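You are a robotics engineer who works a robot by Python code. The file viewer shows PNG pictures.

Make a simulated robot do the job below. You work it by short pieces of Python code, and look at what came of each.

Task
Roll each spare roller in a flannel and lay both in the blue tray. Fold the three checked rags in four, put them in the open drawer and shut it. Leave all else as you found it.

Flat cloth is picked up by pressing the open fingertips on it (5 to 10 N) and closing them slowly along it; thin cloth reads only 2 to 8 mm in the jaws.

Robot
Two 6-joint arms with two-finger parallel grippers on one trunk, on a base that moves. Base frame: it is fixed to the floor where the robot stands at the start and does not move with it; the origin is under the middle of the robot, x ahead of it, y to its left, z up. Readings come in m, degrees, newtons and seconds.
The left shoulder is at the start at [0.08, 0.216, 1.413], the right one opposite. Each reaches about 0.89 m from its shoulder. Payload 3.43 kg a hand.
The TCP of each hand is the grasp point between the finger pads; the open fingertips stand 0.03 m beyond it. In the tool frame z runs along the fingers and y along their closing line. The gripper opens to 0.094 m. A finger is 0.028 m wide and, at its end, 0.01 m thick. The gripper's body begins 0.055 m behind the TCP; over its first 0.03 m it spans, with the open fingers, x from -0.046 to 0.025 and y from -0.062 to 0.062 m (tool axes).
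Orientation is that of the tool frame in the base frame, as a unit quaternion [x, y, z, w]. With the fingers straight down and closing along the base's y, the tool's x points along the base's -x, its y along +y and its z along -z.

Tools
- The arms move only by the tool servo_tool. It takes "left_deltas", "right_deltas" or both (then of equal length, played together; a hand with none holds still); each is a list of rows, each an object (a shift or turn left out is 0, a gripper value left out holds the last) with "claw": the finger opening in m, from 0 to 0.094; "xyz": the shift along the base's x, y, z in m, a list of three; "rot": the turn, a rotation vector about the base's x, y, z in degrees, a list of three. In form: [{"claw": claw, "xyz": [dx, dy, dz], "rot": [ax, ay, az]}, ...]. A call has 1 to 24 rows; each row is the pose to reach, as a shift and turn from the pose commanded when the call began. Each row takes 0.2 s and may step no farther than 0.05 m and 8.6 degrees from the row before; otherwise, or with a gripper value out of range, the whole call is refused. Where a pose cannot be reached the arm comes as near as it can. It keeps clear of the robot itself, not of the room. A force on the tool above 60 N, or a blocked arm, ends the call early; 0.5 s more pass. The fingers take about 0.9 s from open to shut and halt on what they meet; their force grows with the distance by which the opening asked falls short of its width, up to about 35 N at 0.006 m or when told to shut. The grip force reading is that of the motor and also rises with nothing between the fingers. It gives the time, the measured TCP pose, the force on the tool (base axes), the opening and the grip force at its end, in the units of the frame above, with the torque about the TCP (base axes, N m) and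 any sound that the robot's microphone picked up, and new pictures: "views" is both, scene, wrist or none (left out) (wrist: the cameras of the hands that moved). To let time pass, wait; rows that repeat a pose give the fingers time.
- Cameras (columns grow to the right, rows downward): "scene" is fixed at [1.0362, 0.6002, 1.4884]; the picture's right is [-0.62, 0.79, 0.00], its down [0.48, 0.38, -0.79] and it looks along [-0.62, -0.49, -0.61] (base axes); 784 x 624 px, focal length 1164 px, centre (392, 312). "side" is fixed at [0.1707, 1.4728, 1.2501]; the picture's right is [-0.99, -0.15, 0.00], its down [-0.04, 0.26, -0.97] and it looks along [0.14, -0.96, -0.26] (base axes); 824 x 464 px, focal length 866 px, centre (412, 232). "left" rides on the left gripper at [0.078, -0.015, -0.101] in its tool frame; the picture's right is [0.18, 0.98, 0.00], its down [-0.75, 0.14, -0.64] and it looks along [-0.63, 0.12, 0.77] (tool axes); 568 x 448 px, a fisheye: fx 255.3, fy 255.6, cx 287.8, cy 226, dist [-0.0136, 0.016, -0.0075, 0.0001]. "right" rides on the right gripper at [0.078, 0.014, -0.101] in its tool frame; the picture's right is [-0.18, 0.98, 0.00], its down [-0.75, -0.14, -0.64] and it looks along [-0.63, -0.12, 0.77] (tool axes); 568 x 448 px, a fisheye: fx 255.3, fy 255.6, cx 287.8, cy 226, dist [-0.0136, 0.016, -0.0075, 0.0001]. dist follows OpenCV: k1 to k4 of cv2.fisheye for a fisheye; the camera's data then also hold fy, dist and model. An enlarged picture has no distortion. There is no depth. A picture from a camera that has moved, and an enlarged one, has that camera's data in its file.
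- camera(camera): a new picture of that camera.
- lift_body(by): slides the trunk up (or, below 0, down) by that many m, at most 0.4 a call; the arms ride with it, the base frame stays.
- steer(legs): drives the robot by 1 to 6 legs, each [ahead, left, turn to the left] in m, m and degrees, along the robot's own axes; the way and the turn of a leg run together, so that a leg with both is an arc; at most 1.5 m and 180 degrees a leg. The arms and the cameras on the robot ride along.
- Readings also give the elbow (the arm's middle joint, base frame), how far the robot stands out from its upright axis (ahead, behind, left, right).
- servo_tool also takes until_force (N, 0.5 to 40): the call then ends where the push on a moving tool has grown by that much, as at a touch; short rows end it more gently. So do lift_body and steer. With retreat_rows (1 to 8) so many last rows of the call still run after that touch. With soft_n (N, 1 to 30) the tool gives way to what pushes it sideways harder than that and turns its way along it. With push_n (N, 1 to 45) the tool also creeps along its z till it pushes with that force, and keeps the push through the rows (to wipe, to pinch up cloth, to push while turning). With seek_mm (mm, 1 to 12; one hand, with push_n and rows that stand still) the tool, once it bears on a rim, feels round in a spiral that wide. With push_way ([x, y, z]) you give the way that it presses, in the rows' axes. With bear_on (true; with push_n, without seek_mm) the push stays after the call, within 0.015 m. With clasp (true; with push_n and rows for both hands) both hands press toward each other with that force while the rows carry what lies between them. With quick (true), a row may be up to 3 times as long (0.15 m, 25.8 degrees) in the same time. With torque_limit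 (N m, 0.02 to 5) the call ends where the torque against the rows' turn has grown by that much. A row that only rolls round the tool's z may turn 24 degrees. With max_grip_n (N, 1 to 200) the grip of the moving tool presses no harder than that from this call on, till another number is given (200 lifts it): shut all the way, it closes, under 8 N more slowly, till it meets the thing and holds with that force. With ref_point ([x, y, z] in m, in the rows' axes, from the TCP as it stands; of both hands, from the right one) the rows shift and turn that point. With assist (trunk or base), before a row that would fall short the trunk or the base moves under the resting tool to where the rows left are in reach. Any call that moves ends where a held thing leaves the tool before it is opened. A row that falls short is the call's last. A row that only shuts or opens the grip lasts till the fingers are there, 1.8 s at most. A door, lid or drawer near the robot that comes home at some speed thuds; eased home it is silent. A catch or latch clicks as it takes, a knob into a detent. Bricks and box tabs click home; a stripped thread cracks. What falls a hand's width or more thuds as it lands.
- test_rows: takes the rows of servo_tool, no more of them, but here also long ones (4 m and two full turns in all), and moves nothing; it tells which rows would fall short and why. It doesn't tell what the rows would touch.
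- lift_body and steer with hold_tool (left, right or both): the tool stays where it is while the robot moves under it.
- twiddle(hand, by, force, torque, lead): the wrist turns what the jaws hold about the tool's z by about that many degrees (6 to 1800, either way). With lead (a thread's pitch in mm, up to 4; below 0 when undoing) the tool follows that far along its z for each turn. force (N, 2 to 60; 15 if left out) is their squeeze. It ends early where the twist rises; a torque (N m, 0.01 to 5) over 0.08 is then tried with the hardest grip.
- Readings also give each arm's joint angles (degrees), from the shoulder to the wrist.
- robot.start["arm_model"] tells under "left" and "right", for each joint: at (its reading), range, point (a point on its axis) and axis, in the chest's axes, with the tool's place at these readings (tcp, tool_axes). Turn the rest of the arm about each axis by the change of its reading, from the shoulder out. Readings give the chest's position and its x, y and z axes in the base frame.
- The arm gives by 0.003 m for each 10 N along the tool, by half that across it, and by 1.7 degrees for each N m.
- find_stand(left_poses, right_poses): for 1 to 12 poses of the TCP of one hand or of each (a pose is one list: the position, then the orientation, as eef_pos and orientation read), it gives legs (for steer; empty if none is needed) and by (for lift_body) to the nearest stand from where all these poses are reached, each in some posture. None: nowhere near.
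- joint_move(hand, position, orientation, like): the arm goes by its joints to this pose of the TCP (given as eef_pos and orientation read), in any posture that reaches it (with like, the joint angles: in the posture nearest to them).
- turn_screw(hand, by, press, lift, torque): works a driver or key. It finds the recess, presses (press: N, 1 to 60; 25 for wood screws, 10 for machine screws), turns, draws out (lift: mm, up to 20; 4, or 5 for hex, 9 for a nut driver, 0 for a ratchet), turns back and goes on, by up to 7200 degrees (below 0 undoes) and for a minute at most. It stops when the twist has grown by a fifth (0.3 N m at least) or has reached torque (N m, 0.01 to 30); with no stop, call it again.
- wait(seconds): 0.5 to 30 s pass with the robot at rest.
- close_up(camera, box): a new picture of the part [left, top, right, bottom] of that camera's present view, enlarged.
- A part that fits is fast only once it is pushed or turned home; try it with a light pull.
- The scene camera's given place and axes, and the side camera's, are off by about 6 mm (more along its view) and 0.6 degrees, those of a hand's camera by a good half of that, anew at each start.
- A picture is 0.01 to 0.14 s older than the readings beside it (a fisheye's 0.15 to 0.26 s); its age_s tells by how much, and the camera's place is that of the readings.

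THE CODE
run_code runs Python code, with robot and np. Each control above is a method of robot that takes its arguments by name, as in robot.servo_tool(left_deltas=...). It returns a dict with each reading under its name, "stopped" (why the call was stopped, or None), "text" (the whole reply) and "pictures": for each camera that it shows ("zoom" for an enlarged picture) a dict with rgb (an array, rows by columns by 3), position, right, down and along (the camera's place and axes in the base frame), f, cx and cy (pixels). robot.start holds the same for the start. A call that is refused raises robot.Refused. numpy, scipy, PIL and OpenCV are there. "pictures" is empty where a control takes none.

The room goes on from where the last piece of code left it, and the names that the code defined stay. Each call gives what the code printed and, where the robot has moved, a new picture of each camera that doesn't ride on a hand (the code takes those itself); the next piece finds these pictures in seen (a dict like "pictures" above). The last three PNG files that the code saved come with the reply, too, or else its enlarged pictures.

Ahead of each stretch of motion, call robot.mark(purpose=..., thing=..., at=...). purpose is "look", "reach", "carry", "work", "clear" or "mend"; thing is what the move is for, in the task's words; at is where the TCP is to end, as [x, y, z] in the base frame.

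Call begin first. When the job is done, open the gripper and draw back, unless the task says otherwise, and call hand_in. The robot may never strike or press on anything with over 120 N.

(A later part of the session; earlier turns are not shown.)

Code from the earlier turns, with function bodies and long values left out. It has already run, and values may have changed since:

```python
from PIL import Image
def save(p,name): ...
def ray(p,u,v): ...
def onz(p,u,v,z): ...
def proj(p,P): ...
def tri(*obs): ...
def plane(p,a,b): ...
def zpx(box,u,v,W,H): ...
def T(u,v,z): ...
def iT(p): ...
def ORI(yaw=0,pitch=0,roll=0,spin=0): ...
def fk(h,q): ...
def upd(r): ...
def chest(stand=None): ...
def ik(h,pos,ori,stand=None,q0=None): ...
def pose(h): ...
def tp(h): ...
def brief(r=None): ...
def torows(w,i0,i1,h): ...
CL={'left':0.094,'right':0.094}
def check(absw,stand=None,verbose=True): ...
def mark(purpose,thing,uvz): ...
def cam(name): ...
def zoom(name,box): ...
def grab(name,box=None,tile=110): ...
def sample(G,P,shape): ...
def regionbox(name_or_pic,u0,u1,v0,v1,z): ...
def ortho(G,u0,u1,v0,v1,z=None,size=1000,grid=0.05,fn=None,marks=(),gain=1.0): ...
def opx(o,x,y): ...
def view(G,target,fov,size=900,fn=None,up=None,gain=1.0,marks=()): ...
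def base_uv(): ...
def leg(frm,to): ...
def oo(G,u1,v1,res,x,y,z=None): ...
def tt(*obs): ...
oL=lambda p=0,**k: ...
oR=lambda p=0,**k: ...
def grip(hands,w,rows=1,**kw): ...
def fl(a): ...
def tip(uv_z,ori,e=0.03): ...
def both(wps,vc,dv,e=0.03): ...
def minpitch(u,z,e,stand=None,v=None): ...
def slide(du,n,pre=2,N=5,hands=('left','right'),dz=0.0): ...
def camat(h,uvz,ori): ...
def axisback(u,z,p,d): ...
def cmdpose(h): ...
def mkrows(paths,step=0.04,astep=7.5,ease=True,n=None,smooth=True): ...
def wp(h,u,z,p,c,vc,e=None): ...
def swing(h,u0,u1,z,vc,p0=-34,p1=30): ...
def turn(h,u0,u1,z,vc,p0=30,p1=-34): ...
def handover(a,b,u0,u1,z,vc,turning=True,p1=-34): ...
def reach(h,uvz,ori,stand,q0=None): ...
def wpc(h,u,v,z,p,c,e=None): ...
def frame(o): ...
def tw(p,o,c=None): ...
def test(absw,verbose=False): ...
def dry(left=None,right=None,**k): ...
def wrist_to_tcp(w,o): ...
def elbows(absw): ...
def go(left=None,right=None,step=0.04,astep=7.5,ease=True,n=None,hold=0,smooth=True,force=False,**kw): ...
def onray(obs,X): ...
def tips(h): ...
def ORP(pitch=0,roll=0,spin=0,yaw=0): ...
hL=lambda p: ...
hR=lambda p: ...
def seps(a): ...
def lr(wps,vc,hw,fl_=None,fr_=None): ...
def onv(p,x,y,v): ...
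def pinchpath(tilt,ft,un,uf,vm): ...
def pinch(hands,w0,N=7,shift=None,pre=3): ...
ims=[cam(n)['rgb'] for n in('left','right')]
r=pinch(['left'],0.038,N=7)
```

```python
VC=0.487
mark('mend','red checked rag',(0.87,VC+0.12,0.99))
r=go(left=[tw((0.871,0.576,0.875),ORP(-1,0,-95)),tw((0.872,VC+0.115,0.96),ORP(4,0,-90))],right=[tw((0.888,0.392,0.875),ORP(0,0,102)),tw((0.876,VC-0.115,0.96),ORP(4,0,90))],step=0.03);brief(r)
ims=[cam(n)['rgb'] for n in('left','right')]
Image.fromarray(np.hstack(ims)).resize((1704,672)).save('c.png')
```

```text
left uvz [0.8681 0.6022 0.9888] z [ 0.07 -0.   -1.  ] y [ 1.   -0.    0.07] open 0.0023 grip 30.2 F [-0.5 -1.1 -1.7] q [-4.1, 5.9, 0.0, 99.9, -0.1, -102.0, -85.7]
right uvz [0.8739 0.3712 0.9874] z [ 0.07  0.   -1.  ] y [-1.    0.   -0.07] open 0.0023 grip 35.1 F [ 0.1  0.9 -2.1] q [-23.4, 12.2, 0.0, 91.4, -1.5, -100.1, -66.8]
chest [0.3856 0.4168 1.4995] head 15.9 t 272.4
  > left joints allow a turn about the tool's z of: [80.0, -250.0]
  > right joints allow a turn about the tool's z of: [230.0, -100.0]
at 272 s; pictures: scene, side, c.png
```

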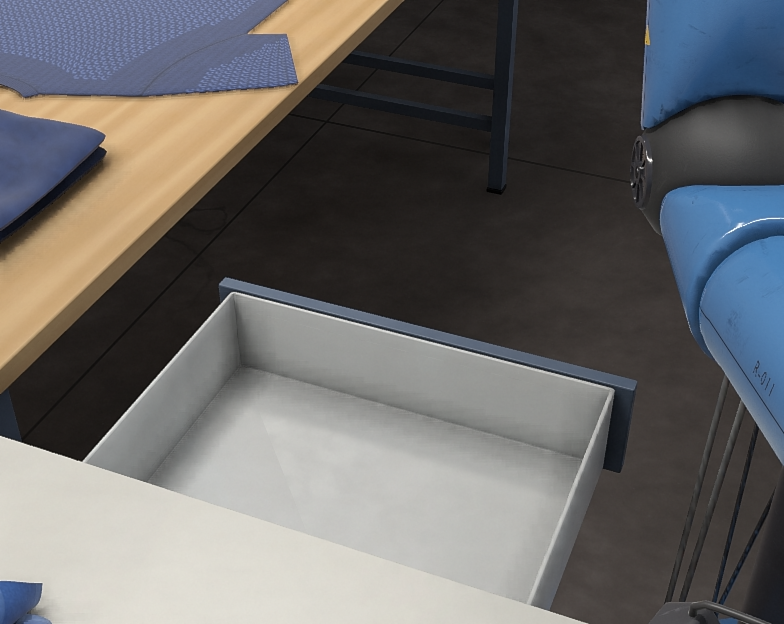

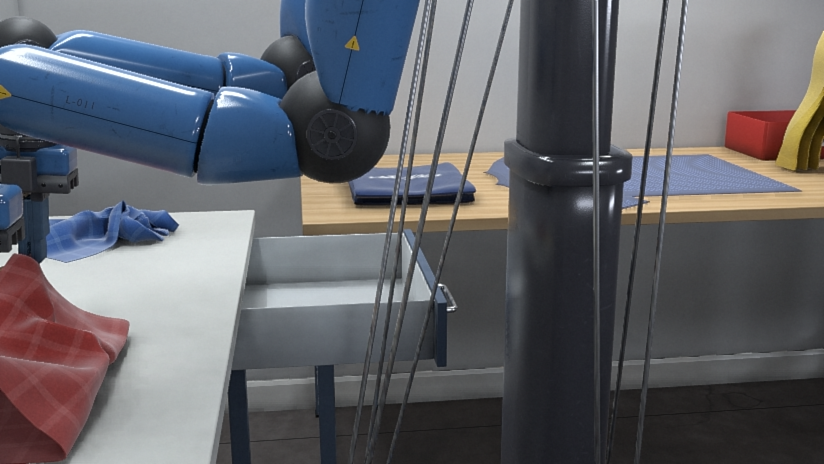

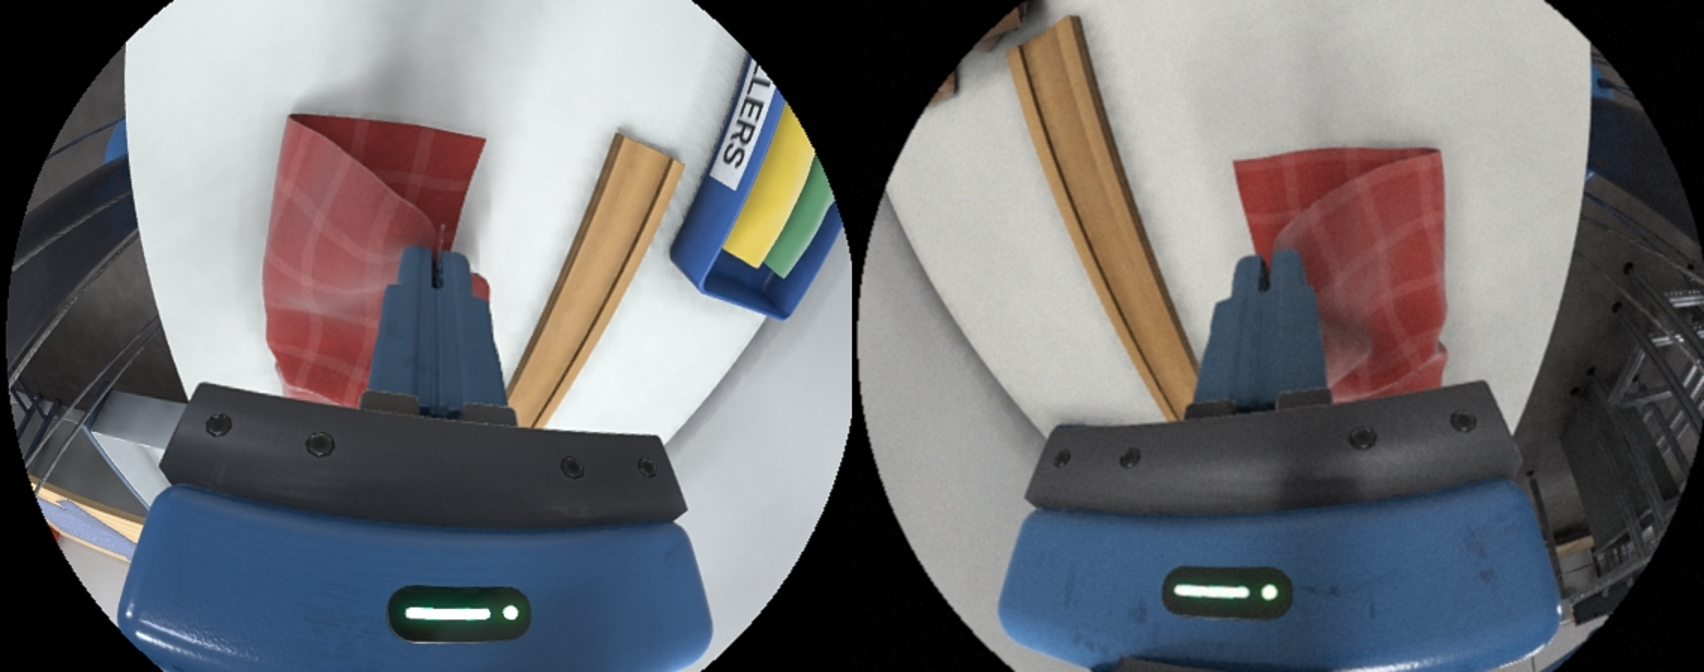

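```python
HW=0.139
r=go(left=[tw((0.885,VC+0.134,1.06),oL(17)),tw((0.905,VC+HW,1.155),oL(29))],right=[tw((0.885,VC-0.134,1.06),oR(17)),tw((0.905,VC-HW,1.155),oR(29))],step=0.035);brief(r)
ims=[cam(n)['rgb'] for n in('left','right')]
Image.fromarray(np.hstack(ims)).resize((1704,672)).save('c.png')
oA=view('left',(0.905,VC+0.1,1.0),60,700,'a.png',gain=1.2)
oB=view('right',(0.905,VC-0.1,1.0),60,700,'b.png',gain=1.3)
```

```text
left uvz [0.89   0.6263 1.1809] z [ 0.49  0.   -0.87] y [ 0.87 -0.    0.49] open 0.002 grip 30.1 F [ 1.  -2.5 -2.4] q [-0.9, 7.9, 0.0, 130.9, -0.6, -109.5, -89.4]
right uvz [0.8909 0.3487 1.1811] z [ 0.49 -0.   -0.87] y [-0.87  0.   -0.49] open 0.0026 grip 35.1 F [ 1.2  0.5 -2.8] q [-24.7, 12.5, 0.0, 124.4, -12.6, -109.8, -72.5]
chest [0.3858 0.4169 1.4995] head 15.9 t 274.2
  > left joints allow a turn about the tool's z of: [80.0, -260.0]
  > right joints allow a turn about the tool's z of: [240.0, -100.0]
at 276 s; pictures: scene, side, c.png, a.png, b.png
```

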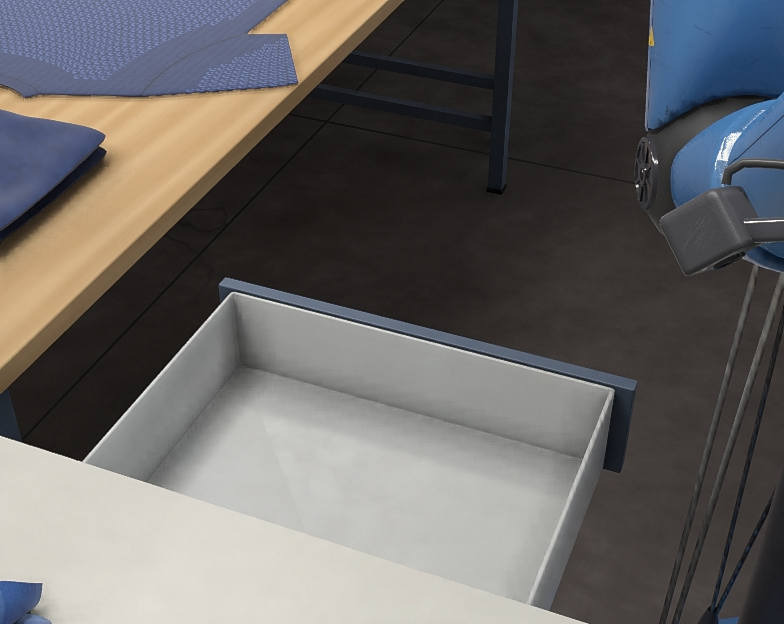

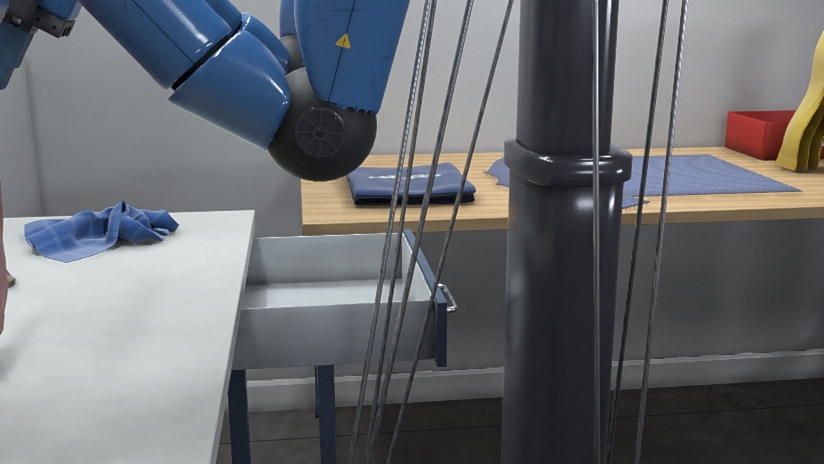

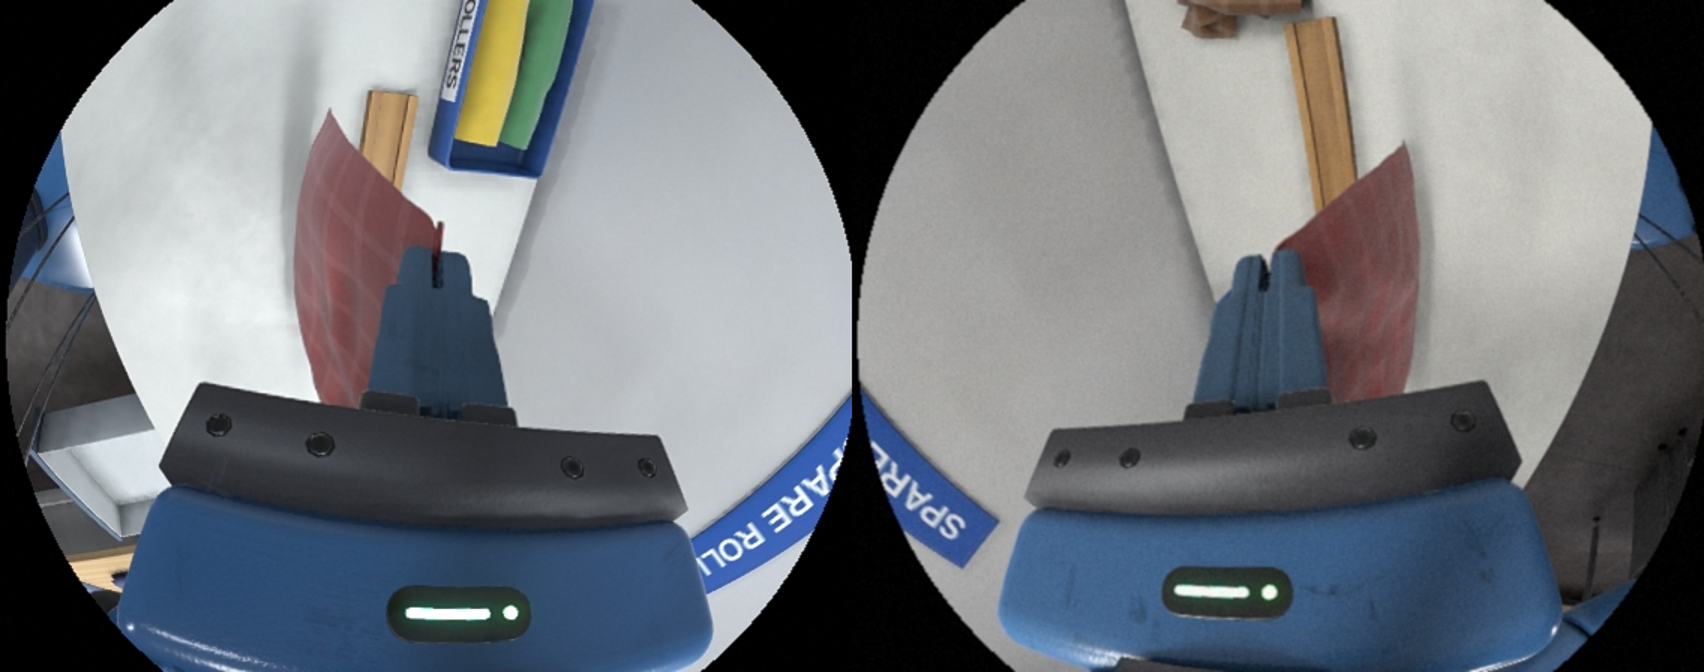

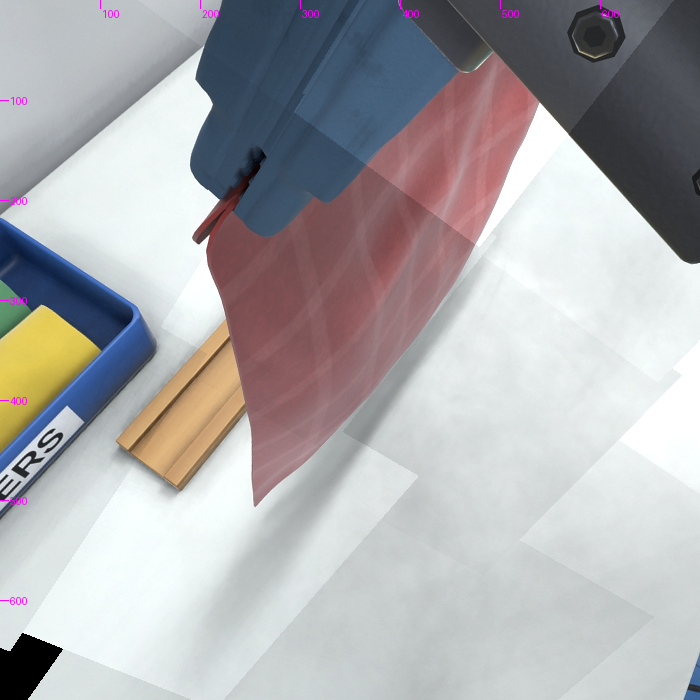

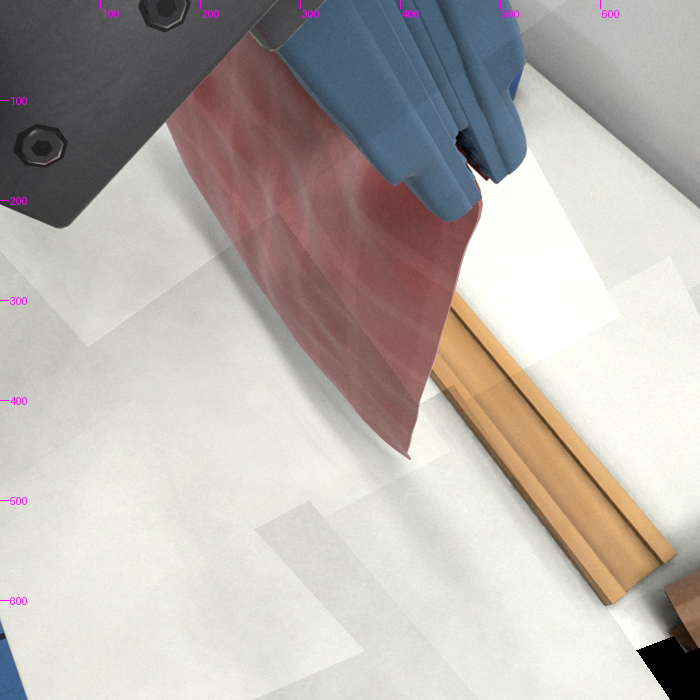

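```python
for p_,x,y in((oA,255,505),(oB,408,458)):
    print([iT(onz(p_,x,y,z)).round(3) for z in (0.86,0.88)])
mark('work','red checked rag',(0.68,VC+HW,0.98))
w=lr([(0.895,1.118,27),(0.80,1.035,21),(0.685,0.948,14)],VC,HW,oL,oR)
r=go(**w,step=0.03);brief(r)
oA=ortho('left',0.62,0.97,0.40,0.75,fn='a.png',gain=1.1,grid=0.02)
oB=ortho('right',0.62,0.97,0.22,0.57,fn='b.png',gain=1.2,grid=0.02)
c=view('side',(0.78,0.5,0.87),20,900,'c.png',gain=1.2)
```

```text
[array([0.935, 0.656, 0.86 ]), array([0.93 , 0.658, 0.88 ])]
[array([0.933, 0.357, 0.86 ]), array([0.928, 0.353, 0.88 ])]
left uvz [0.6779 0.6259 0.9767] z [ 0.24 -0.   -0.97] y [0.97 0.   0.24] open 0.002 grip 29.8 F [-0.1 -1.1 -0.7] q [-2.0, -31.5, 0.0, 128.9, -0.4, -83.4, -87.9]
right uvz [0.6773 0.3478 0.977 ] z [ 0.25  0.   -0.97] y [-0.97  0.   -0.25] open 0.0023 grip 35.2 F [ 1.   2.1 -1. ] q [-42.3, -21.8, 0.0, 123.2, -9.4, -90.6, -48.8]
chest [0.3858 0.4169 1.4995] head 15.9 t 279.1
  > left joints allow a turn about the tool's z of: [80.0, -260.0]
  > right joints allow a turn about the tool's z of: [220.0, -120.0]
at 281 s; pictures: scene, side, a.png, b.png, c.png
```

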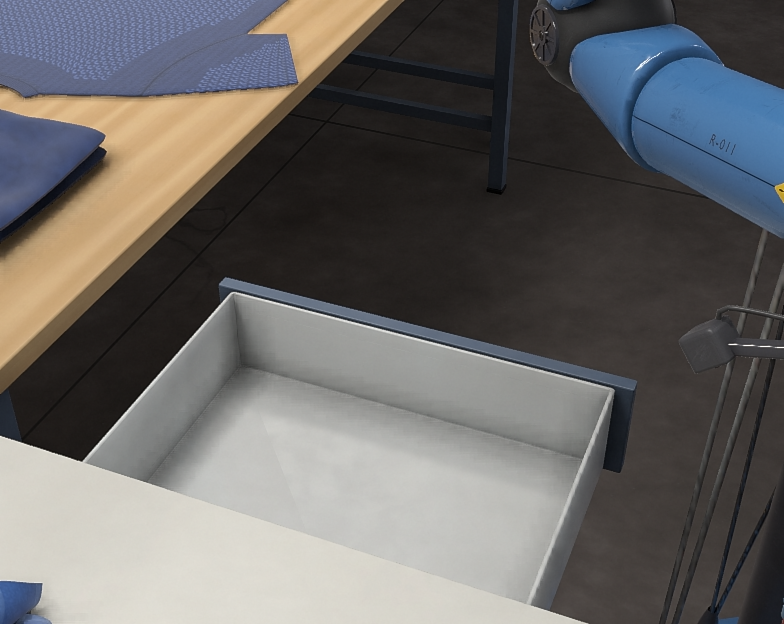

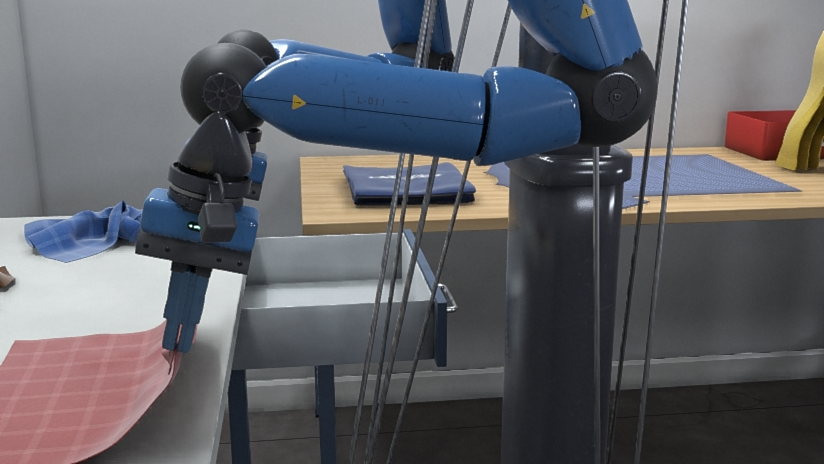

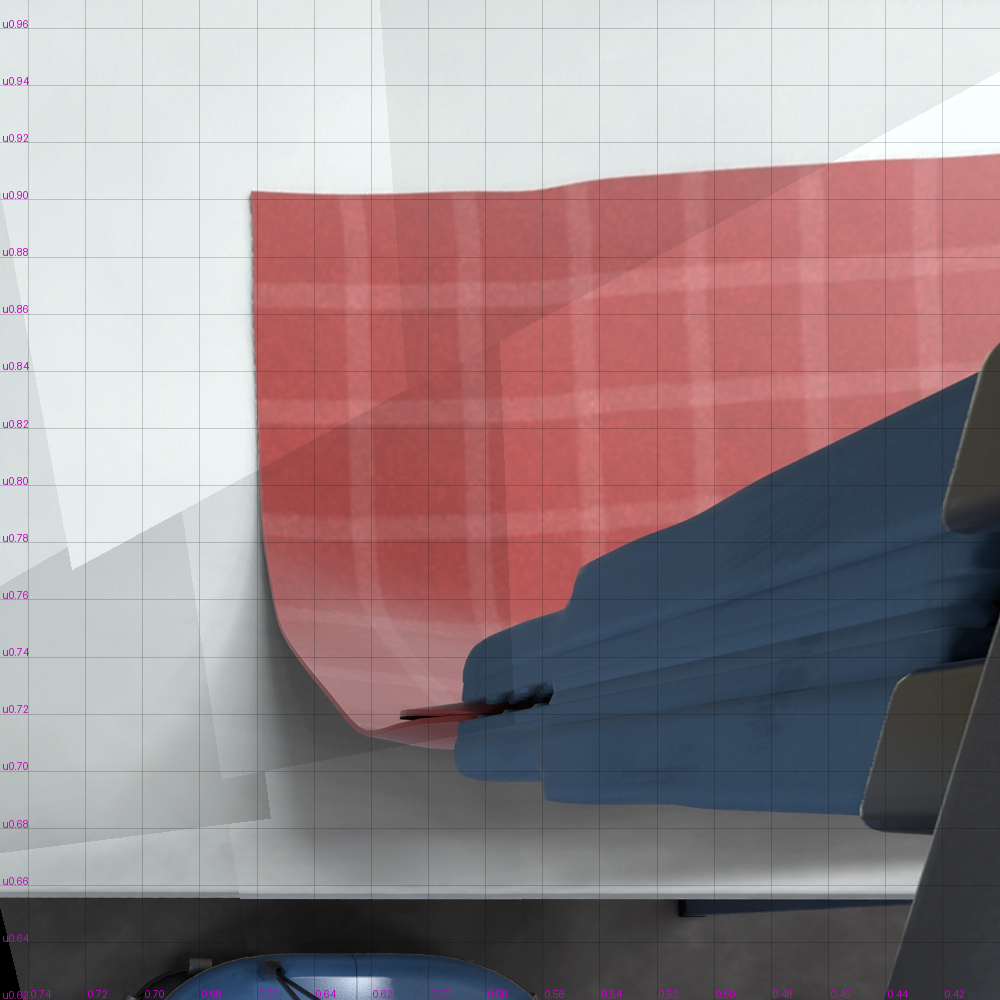

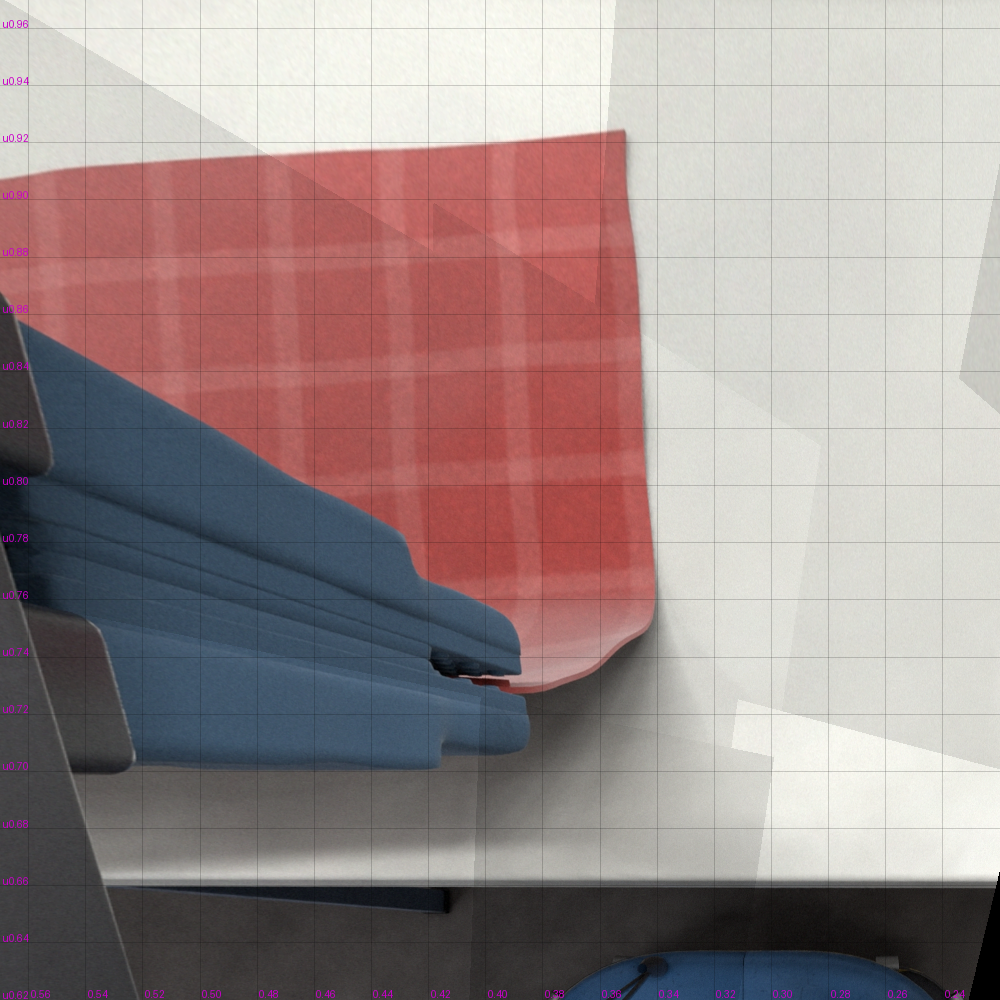

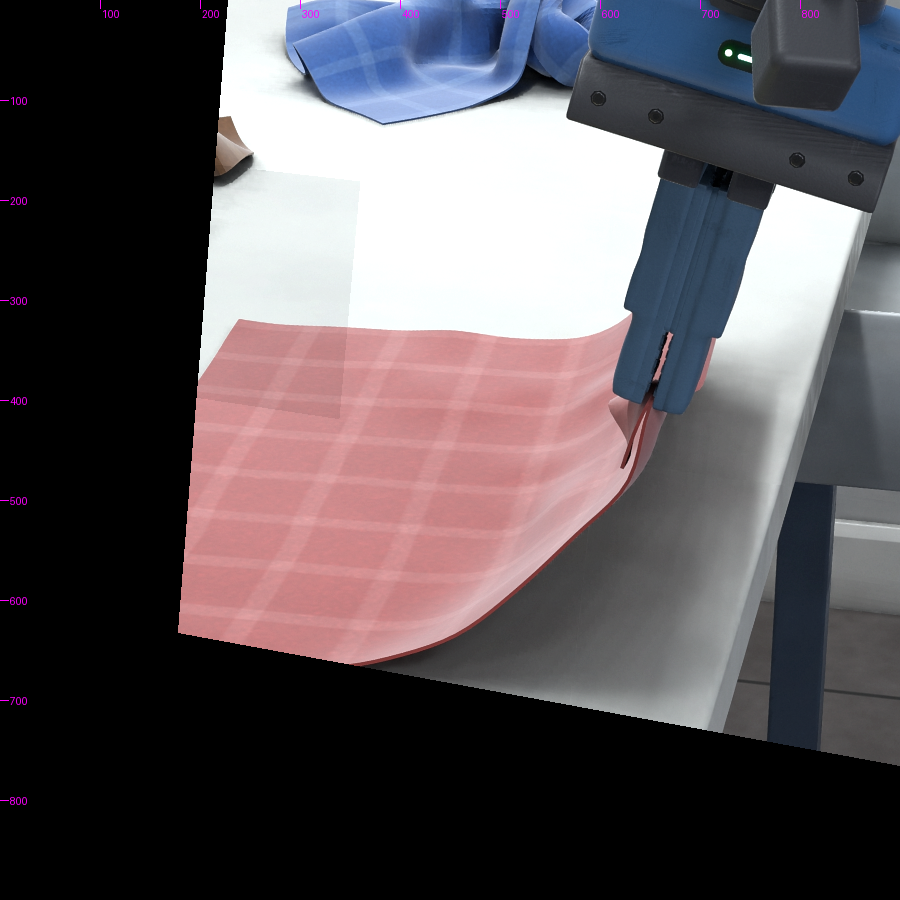

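```python
mark('work','red checked rag',(0.82,0.64,0.90))
pl=[tw((0.72,0.629,0.942),ORP(12,0,-89)),tw((0.775,0.635,0.925),ORP(10,0,-88)),tw((0.812,0.639,0.897),ORP(10,0,-87)),tw((0.828,0.640,0.874),ORP(10,0,-87))]
pr=[tw((0.728,0.351,0.952),ORP(10,0,91)),tw((0.793,0.356,0.938),ORP(4,0,92)),tw((0.84,0.359,0.905),ORP(0,0,93)),tw((0.862,0.360,0.872),ORP(0,0,93))]
r=go(left=pl,right=pr,step=0.025);brief(r)
oA=ortho('left',0.66,0.97,0.42,0.73,fn='a.png',gain=1.1,grid=0.02)
oB=ortho('right',0.66,0.97,0.28,0.59,fn='b.png',gain=1.2,grid=0.02)
c=view('side',(0.80,0.5,0.87),16,900,'c.png',gain=1.2)
```

```text
left uvz [0.8229 0.6397 0.9033] z [ 0.17  0.   -0.99] y [0.98 0.05 0.17] open 0.002 grip 29.4 F [-0.8 -0.6  0.7] q [1.4, -5.3, 0.0, 96.5, 0.1, -81.4, -88.2]
right uvz [0.8614 0.36   0.9022] z [ 0.   -0.01 -1.  ] y [-1.   -0.05 -0.  ] open 0.0023 grip 34.5 F [ 1.   3.2 -0.9] q [-22.2, 12.0, 0.0, 76.5, -0.4, -88.6, -70.9]
chest [0.3855 0.4168 1.4995] head 15.9 t 283.8
  > left joints allow a turn about the tool's z of: [80.0, -260.0]
  > right joints allow a turn about the tool's z of: [240.0, -100.0]
at 284 s; pictures: scene, side, a.png, b.png, c.png
```

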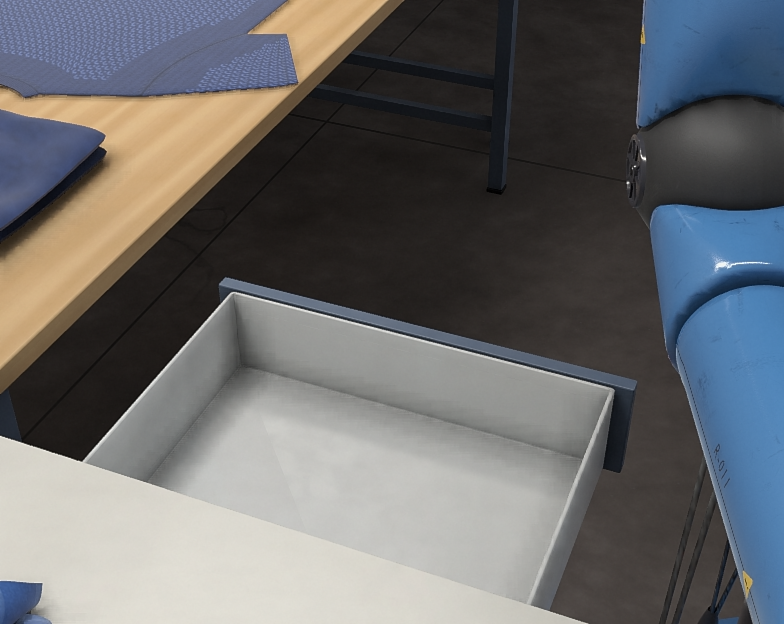

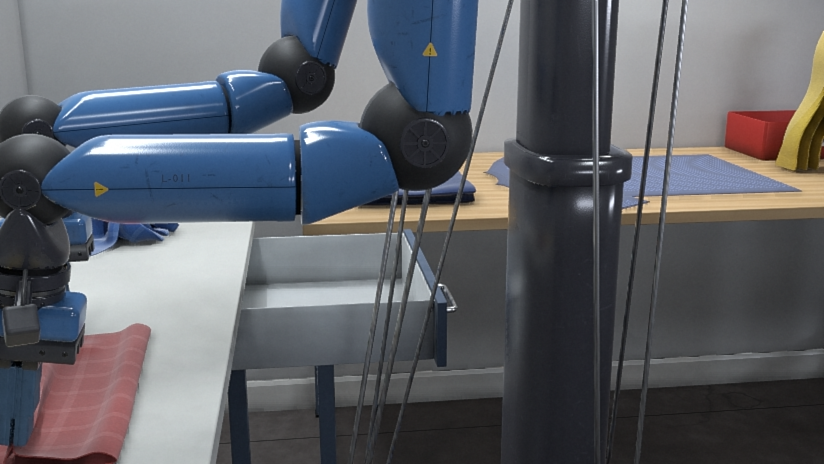

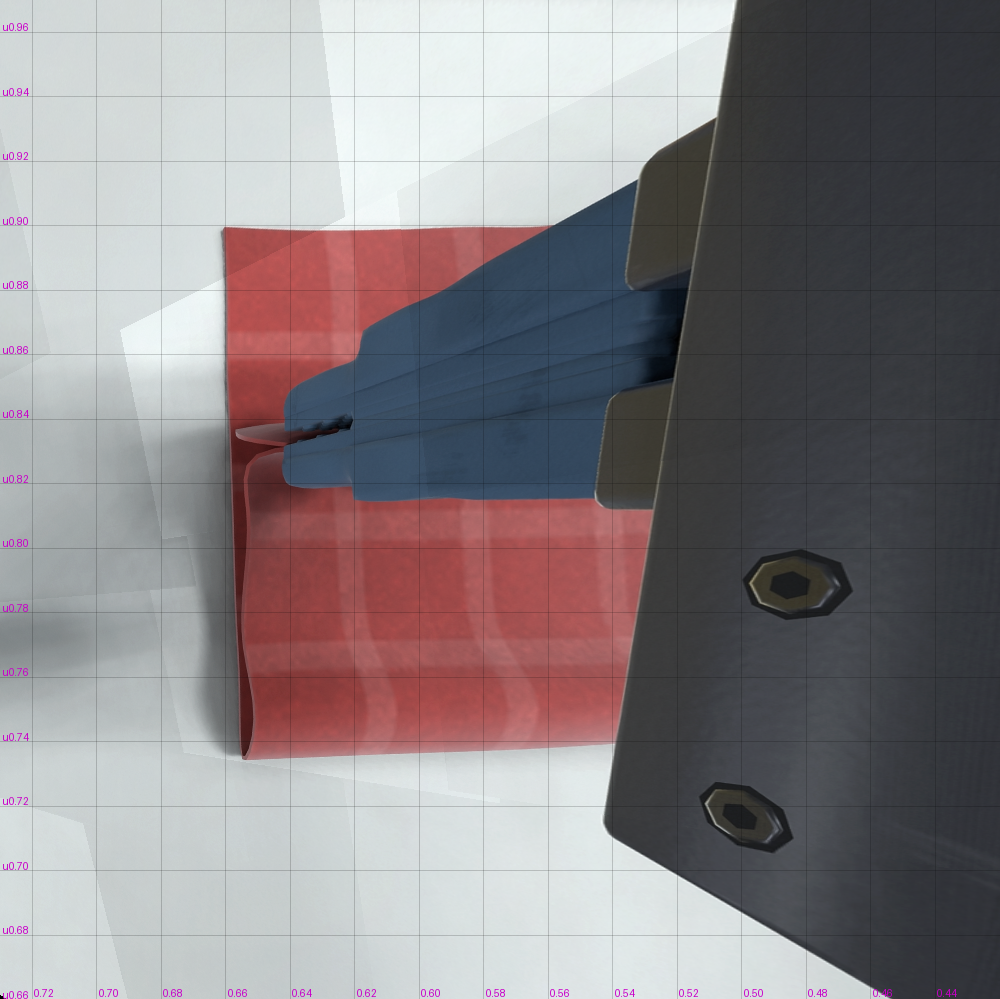

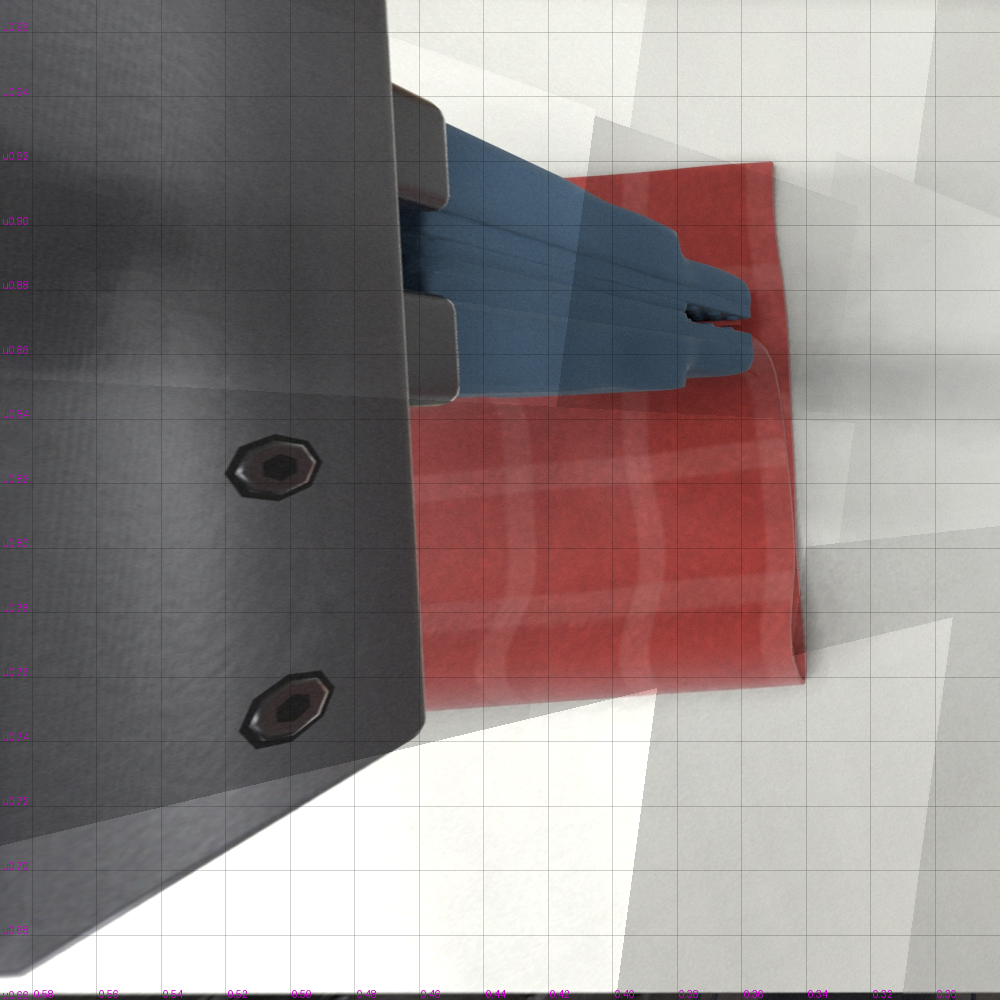

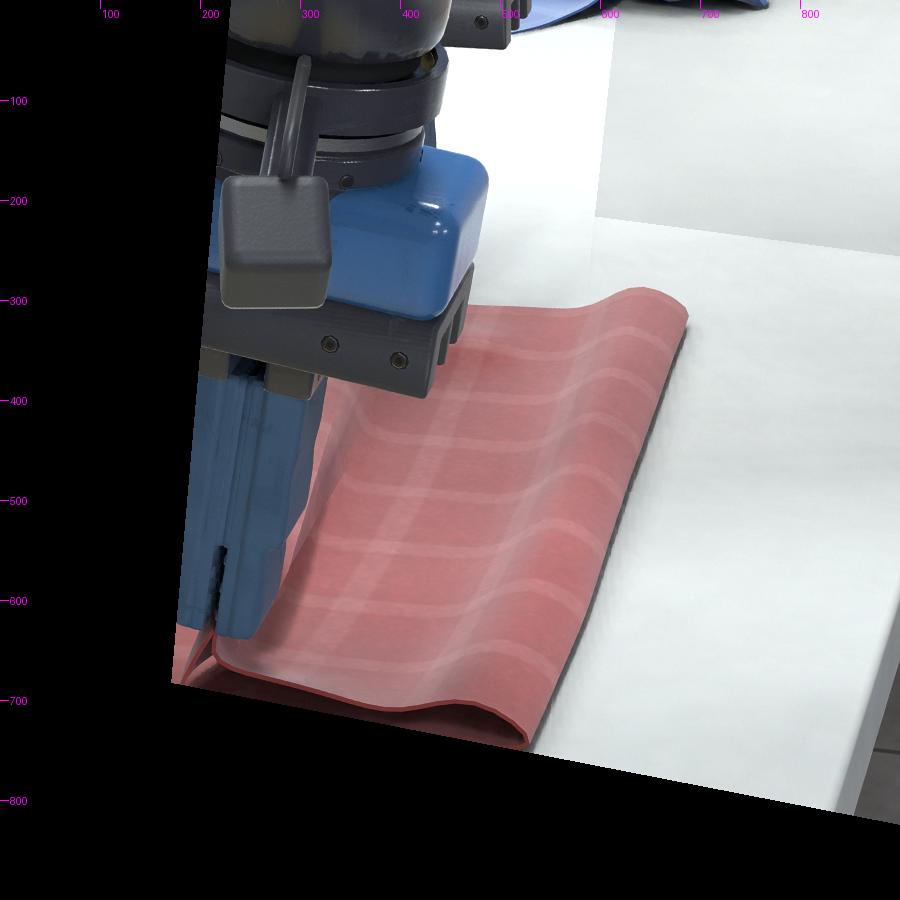

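```python
oL1=ORP(6,0,-87);oR1=ORP(0,0,93)
r=go(left=[tw((0.827,0.640,0.862),ORP(9,0,-87)),tw((0.825,0.640,0.8555),oL1)],right=[tw((0.859,0.360,0.862),oR1),tw((0.856,0.360,0.8545),oR1)],n=4)
mark('clear','red checked rag',(0.85,0.64,0.92))
d=np.array([np.cos(np.radians(3)),np.sin(np.radians(3)),0])
rows={}
for h,wmax in(('left',0.04),('right',0.03)):
    ws=[0.013,0.02,0.027,0.034,0.04,0.04] if h=='left' else [0.013,0.02,0.025,0.03,0.03,0.03]
    rr=[]
    prev=0.002
    for k,w_ in enumerate(ws):
        rr.append({'claw':w_,'xyz':fl(T(*(d*(prev-0.002)/2)))});prev=w_
    rr.append({'claw':wmax,'xyz':fl(T(*(d*(wmax-0.002)/2))+[0,0,0.012])})
    rr.append({'claw':wmax,'xyz':fl(T(*(d*(wmax-0.002)/2))+[0,0,0.04])})
    rows[h+'_deltas']=rr;CL[h]=wmax
r=upd(robot.servo_tool(**rows));brief(r)
oA=ortho('left',0.68,0.96,0.42,0.70,fn='a.png',gain=1.1,grid=0.02)
oB=ortho('right',0.68,0.96,0.30,0.58,fn='b.png',gain=1.2,grid=0.02)
c=view('side',(0.80,0.5,0.87),16,900,'c.png',gain=1.2)
```

```text
left uvz [0.84   0.6412 0.9251] z [ 0.11  0.   -0.99] y [0.99 0.05 0.11] open 0.04 grip 0.0 F [-1.  -0.5 -1.8] q [1.6, -0.8, 0.0, 96.1, 0.1, -89.1, -88.5]
right uvz [0.8707 0.3602 0.9242] z [-0.    0.01 -1.  ] y [-1.   -0.05  0.  ] open 0.0304 grip 0.0 F [ 1.3  1.5 -0.5] q [-21.4, 12.9, 0.0, 79.3, 0.3, -92.1, -71.7]
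chest [0.3859 0.4168 1.4995] head 15.9 t 287.9
  > left joints allow a turn about the tool's z of: [80.0, -260.0]
  > right joints allow a turn about the tool's z of: [240.0, -100.0]
at 288 s; pictures: scene, side, a.png, b.png, c.png
```

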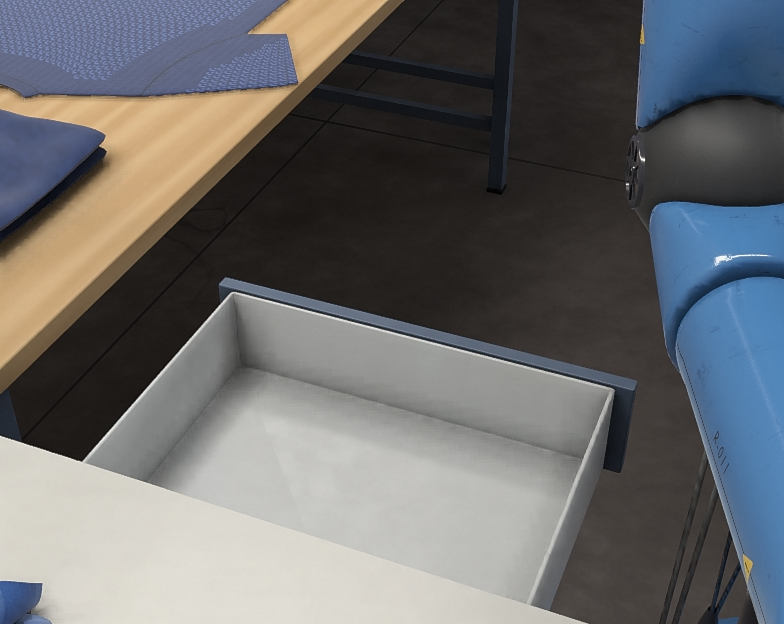

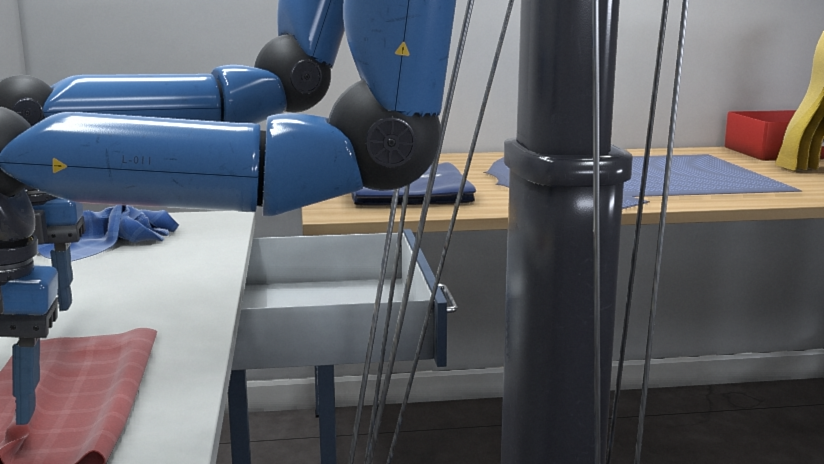

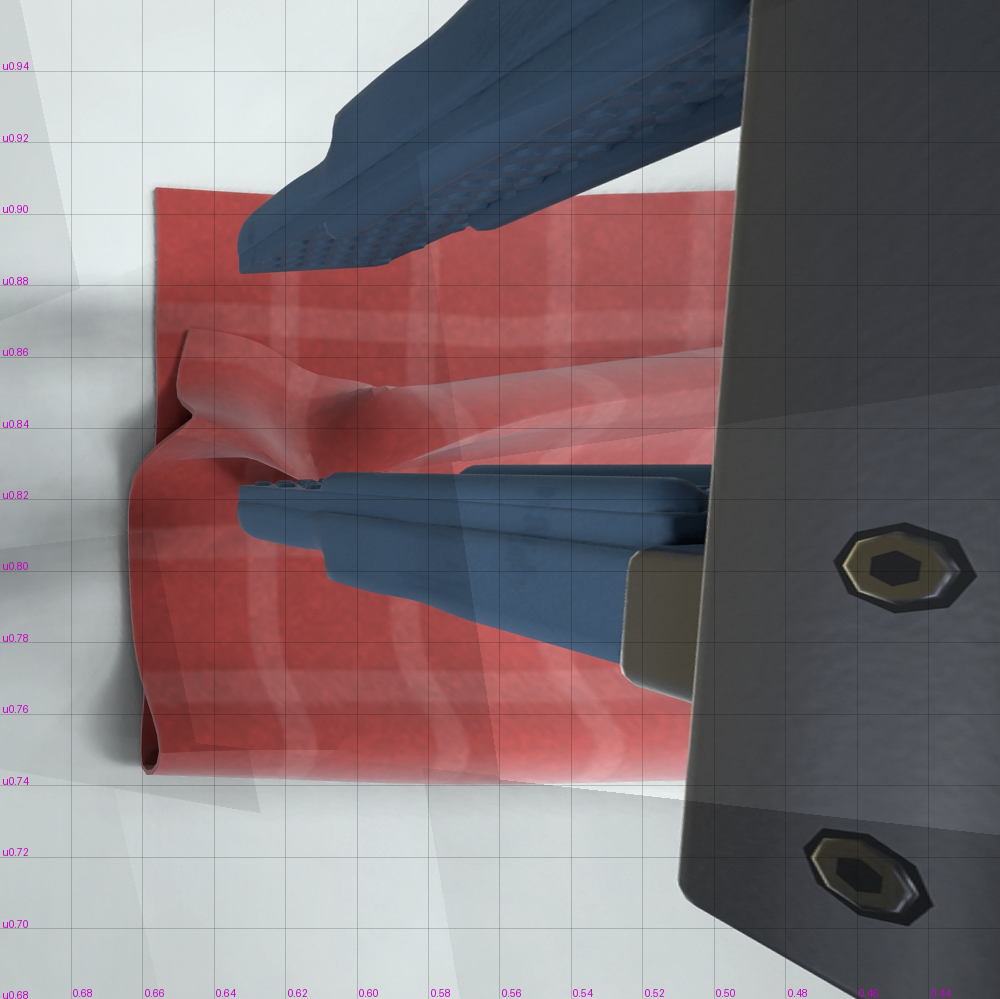

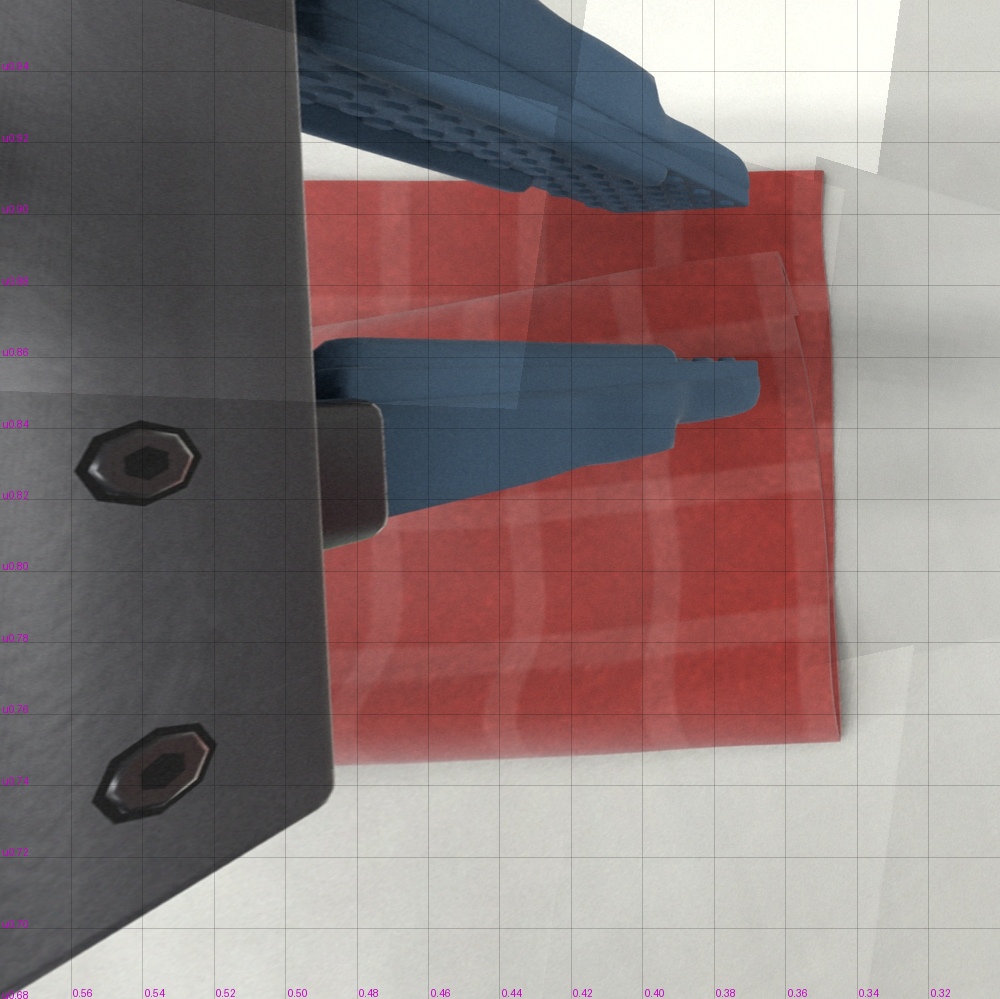

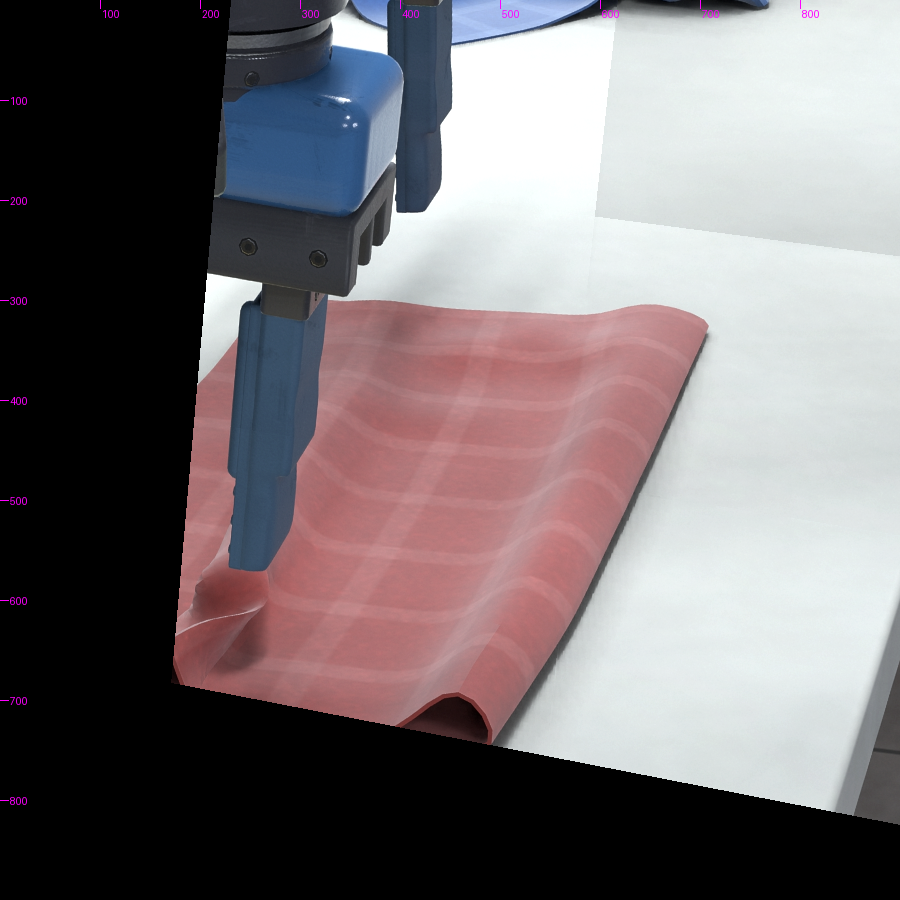

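```python
VM=0.5025
mark('reach','red checked rag',(0.756,VM,0.90))
pl=[tw((0.80,0.60,0.915),ORP(5,0,-60),0.042),tw((0.762,VM+0.02,0.905),ORP(4,0,-12),0.042),tw((0.756,VM,0.878),ORP(3,0,0),0.042)]
pr=[tw((0.888,0.39,0.915),ORP(0,0,118),0.04),tw((0.90,VM-0.02,0.905),ORP(0,0,168),0.04),tw((0.90,VM,0.878),ORP(0,0,180),0.04)]
r=go(left=pl,right=pr);brief(r)
oA=ortho('left',0.68,0.96,0.32,0.69,fn='a.png',gain=1.1,grid=0.02)
oB=ortho('right',0.76,0.96,0.32,0.69,fn='b.png',gain=1.2,grid=0.02)
```

```text
left uvz [0.7548 0.5028 0.9087] z [ 0.05 -0.   -1.  ] y [-0.  1. -0.] open 0.0432 grip 0.1 F [-0.8 -0.6 -0.5] q [-24.8, -7.8, 0.0, 100.5, -1.2, -89.9, 25.0]
right uvz [0.8993 0.5028 0.9078] z [ 0.  0. -1.] y [ 0. -1.  0.] open 0.0403 grip 0.0 F [ 0.8  0.1 -1.9] q [-34.9, 32.5, 0.0, 45.8, 0.0, -78.3, -145.4]
chest [0.3853 0.4168 1.4995] head 15.9 t 291.1
  > left joints allow a turn about the tool's z of: [190.0, -140.0]
  > right joints allow a turn about the tool's z of: [310.0, -20.0]
at 291 s; pictures: scene, side, a.png, b.png
```

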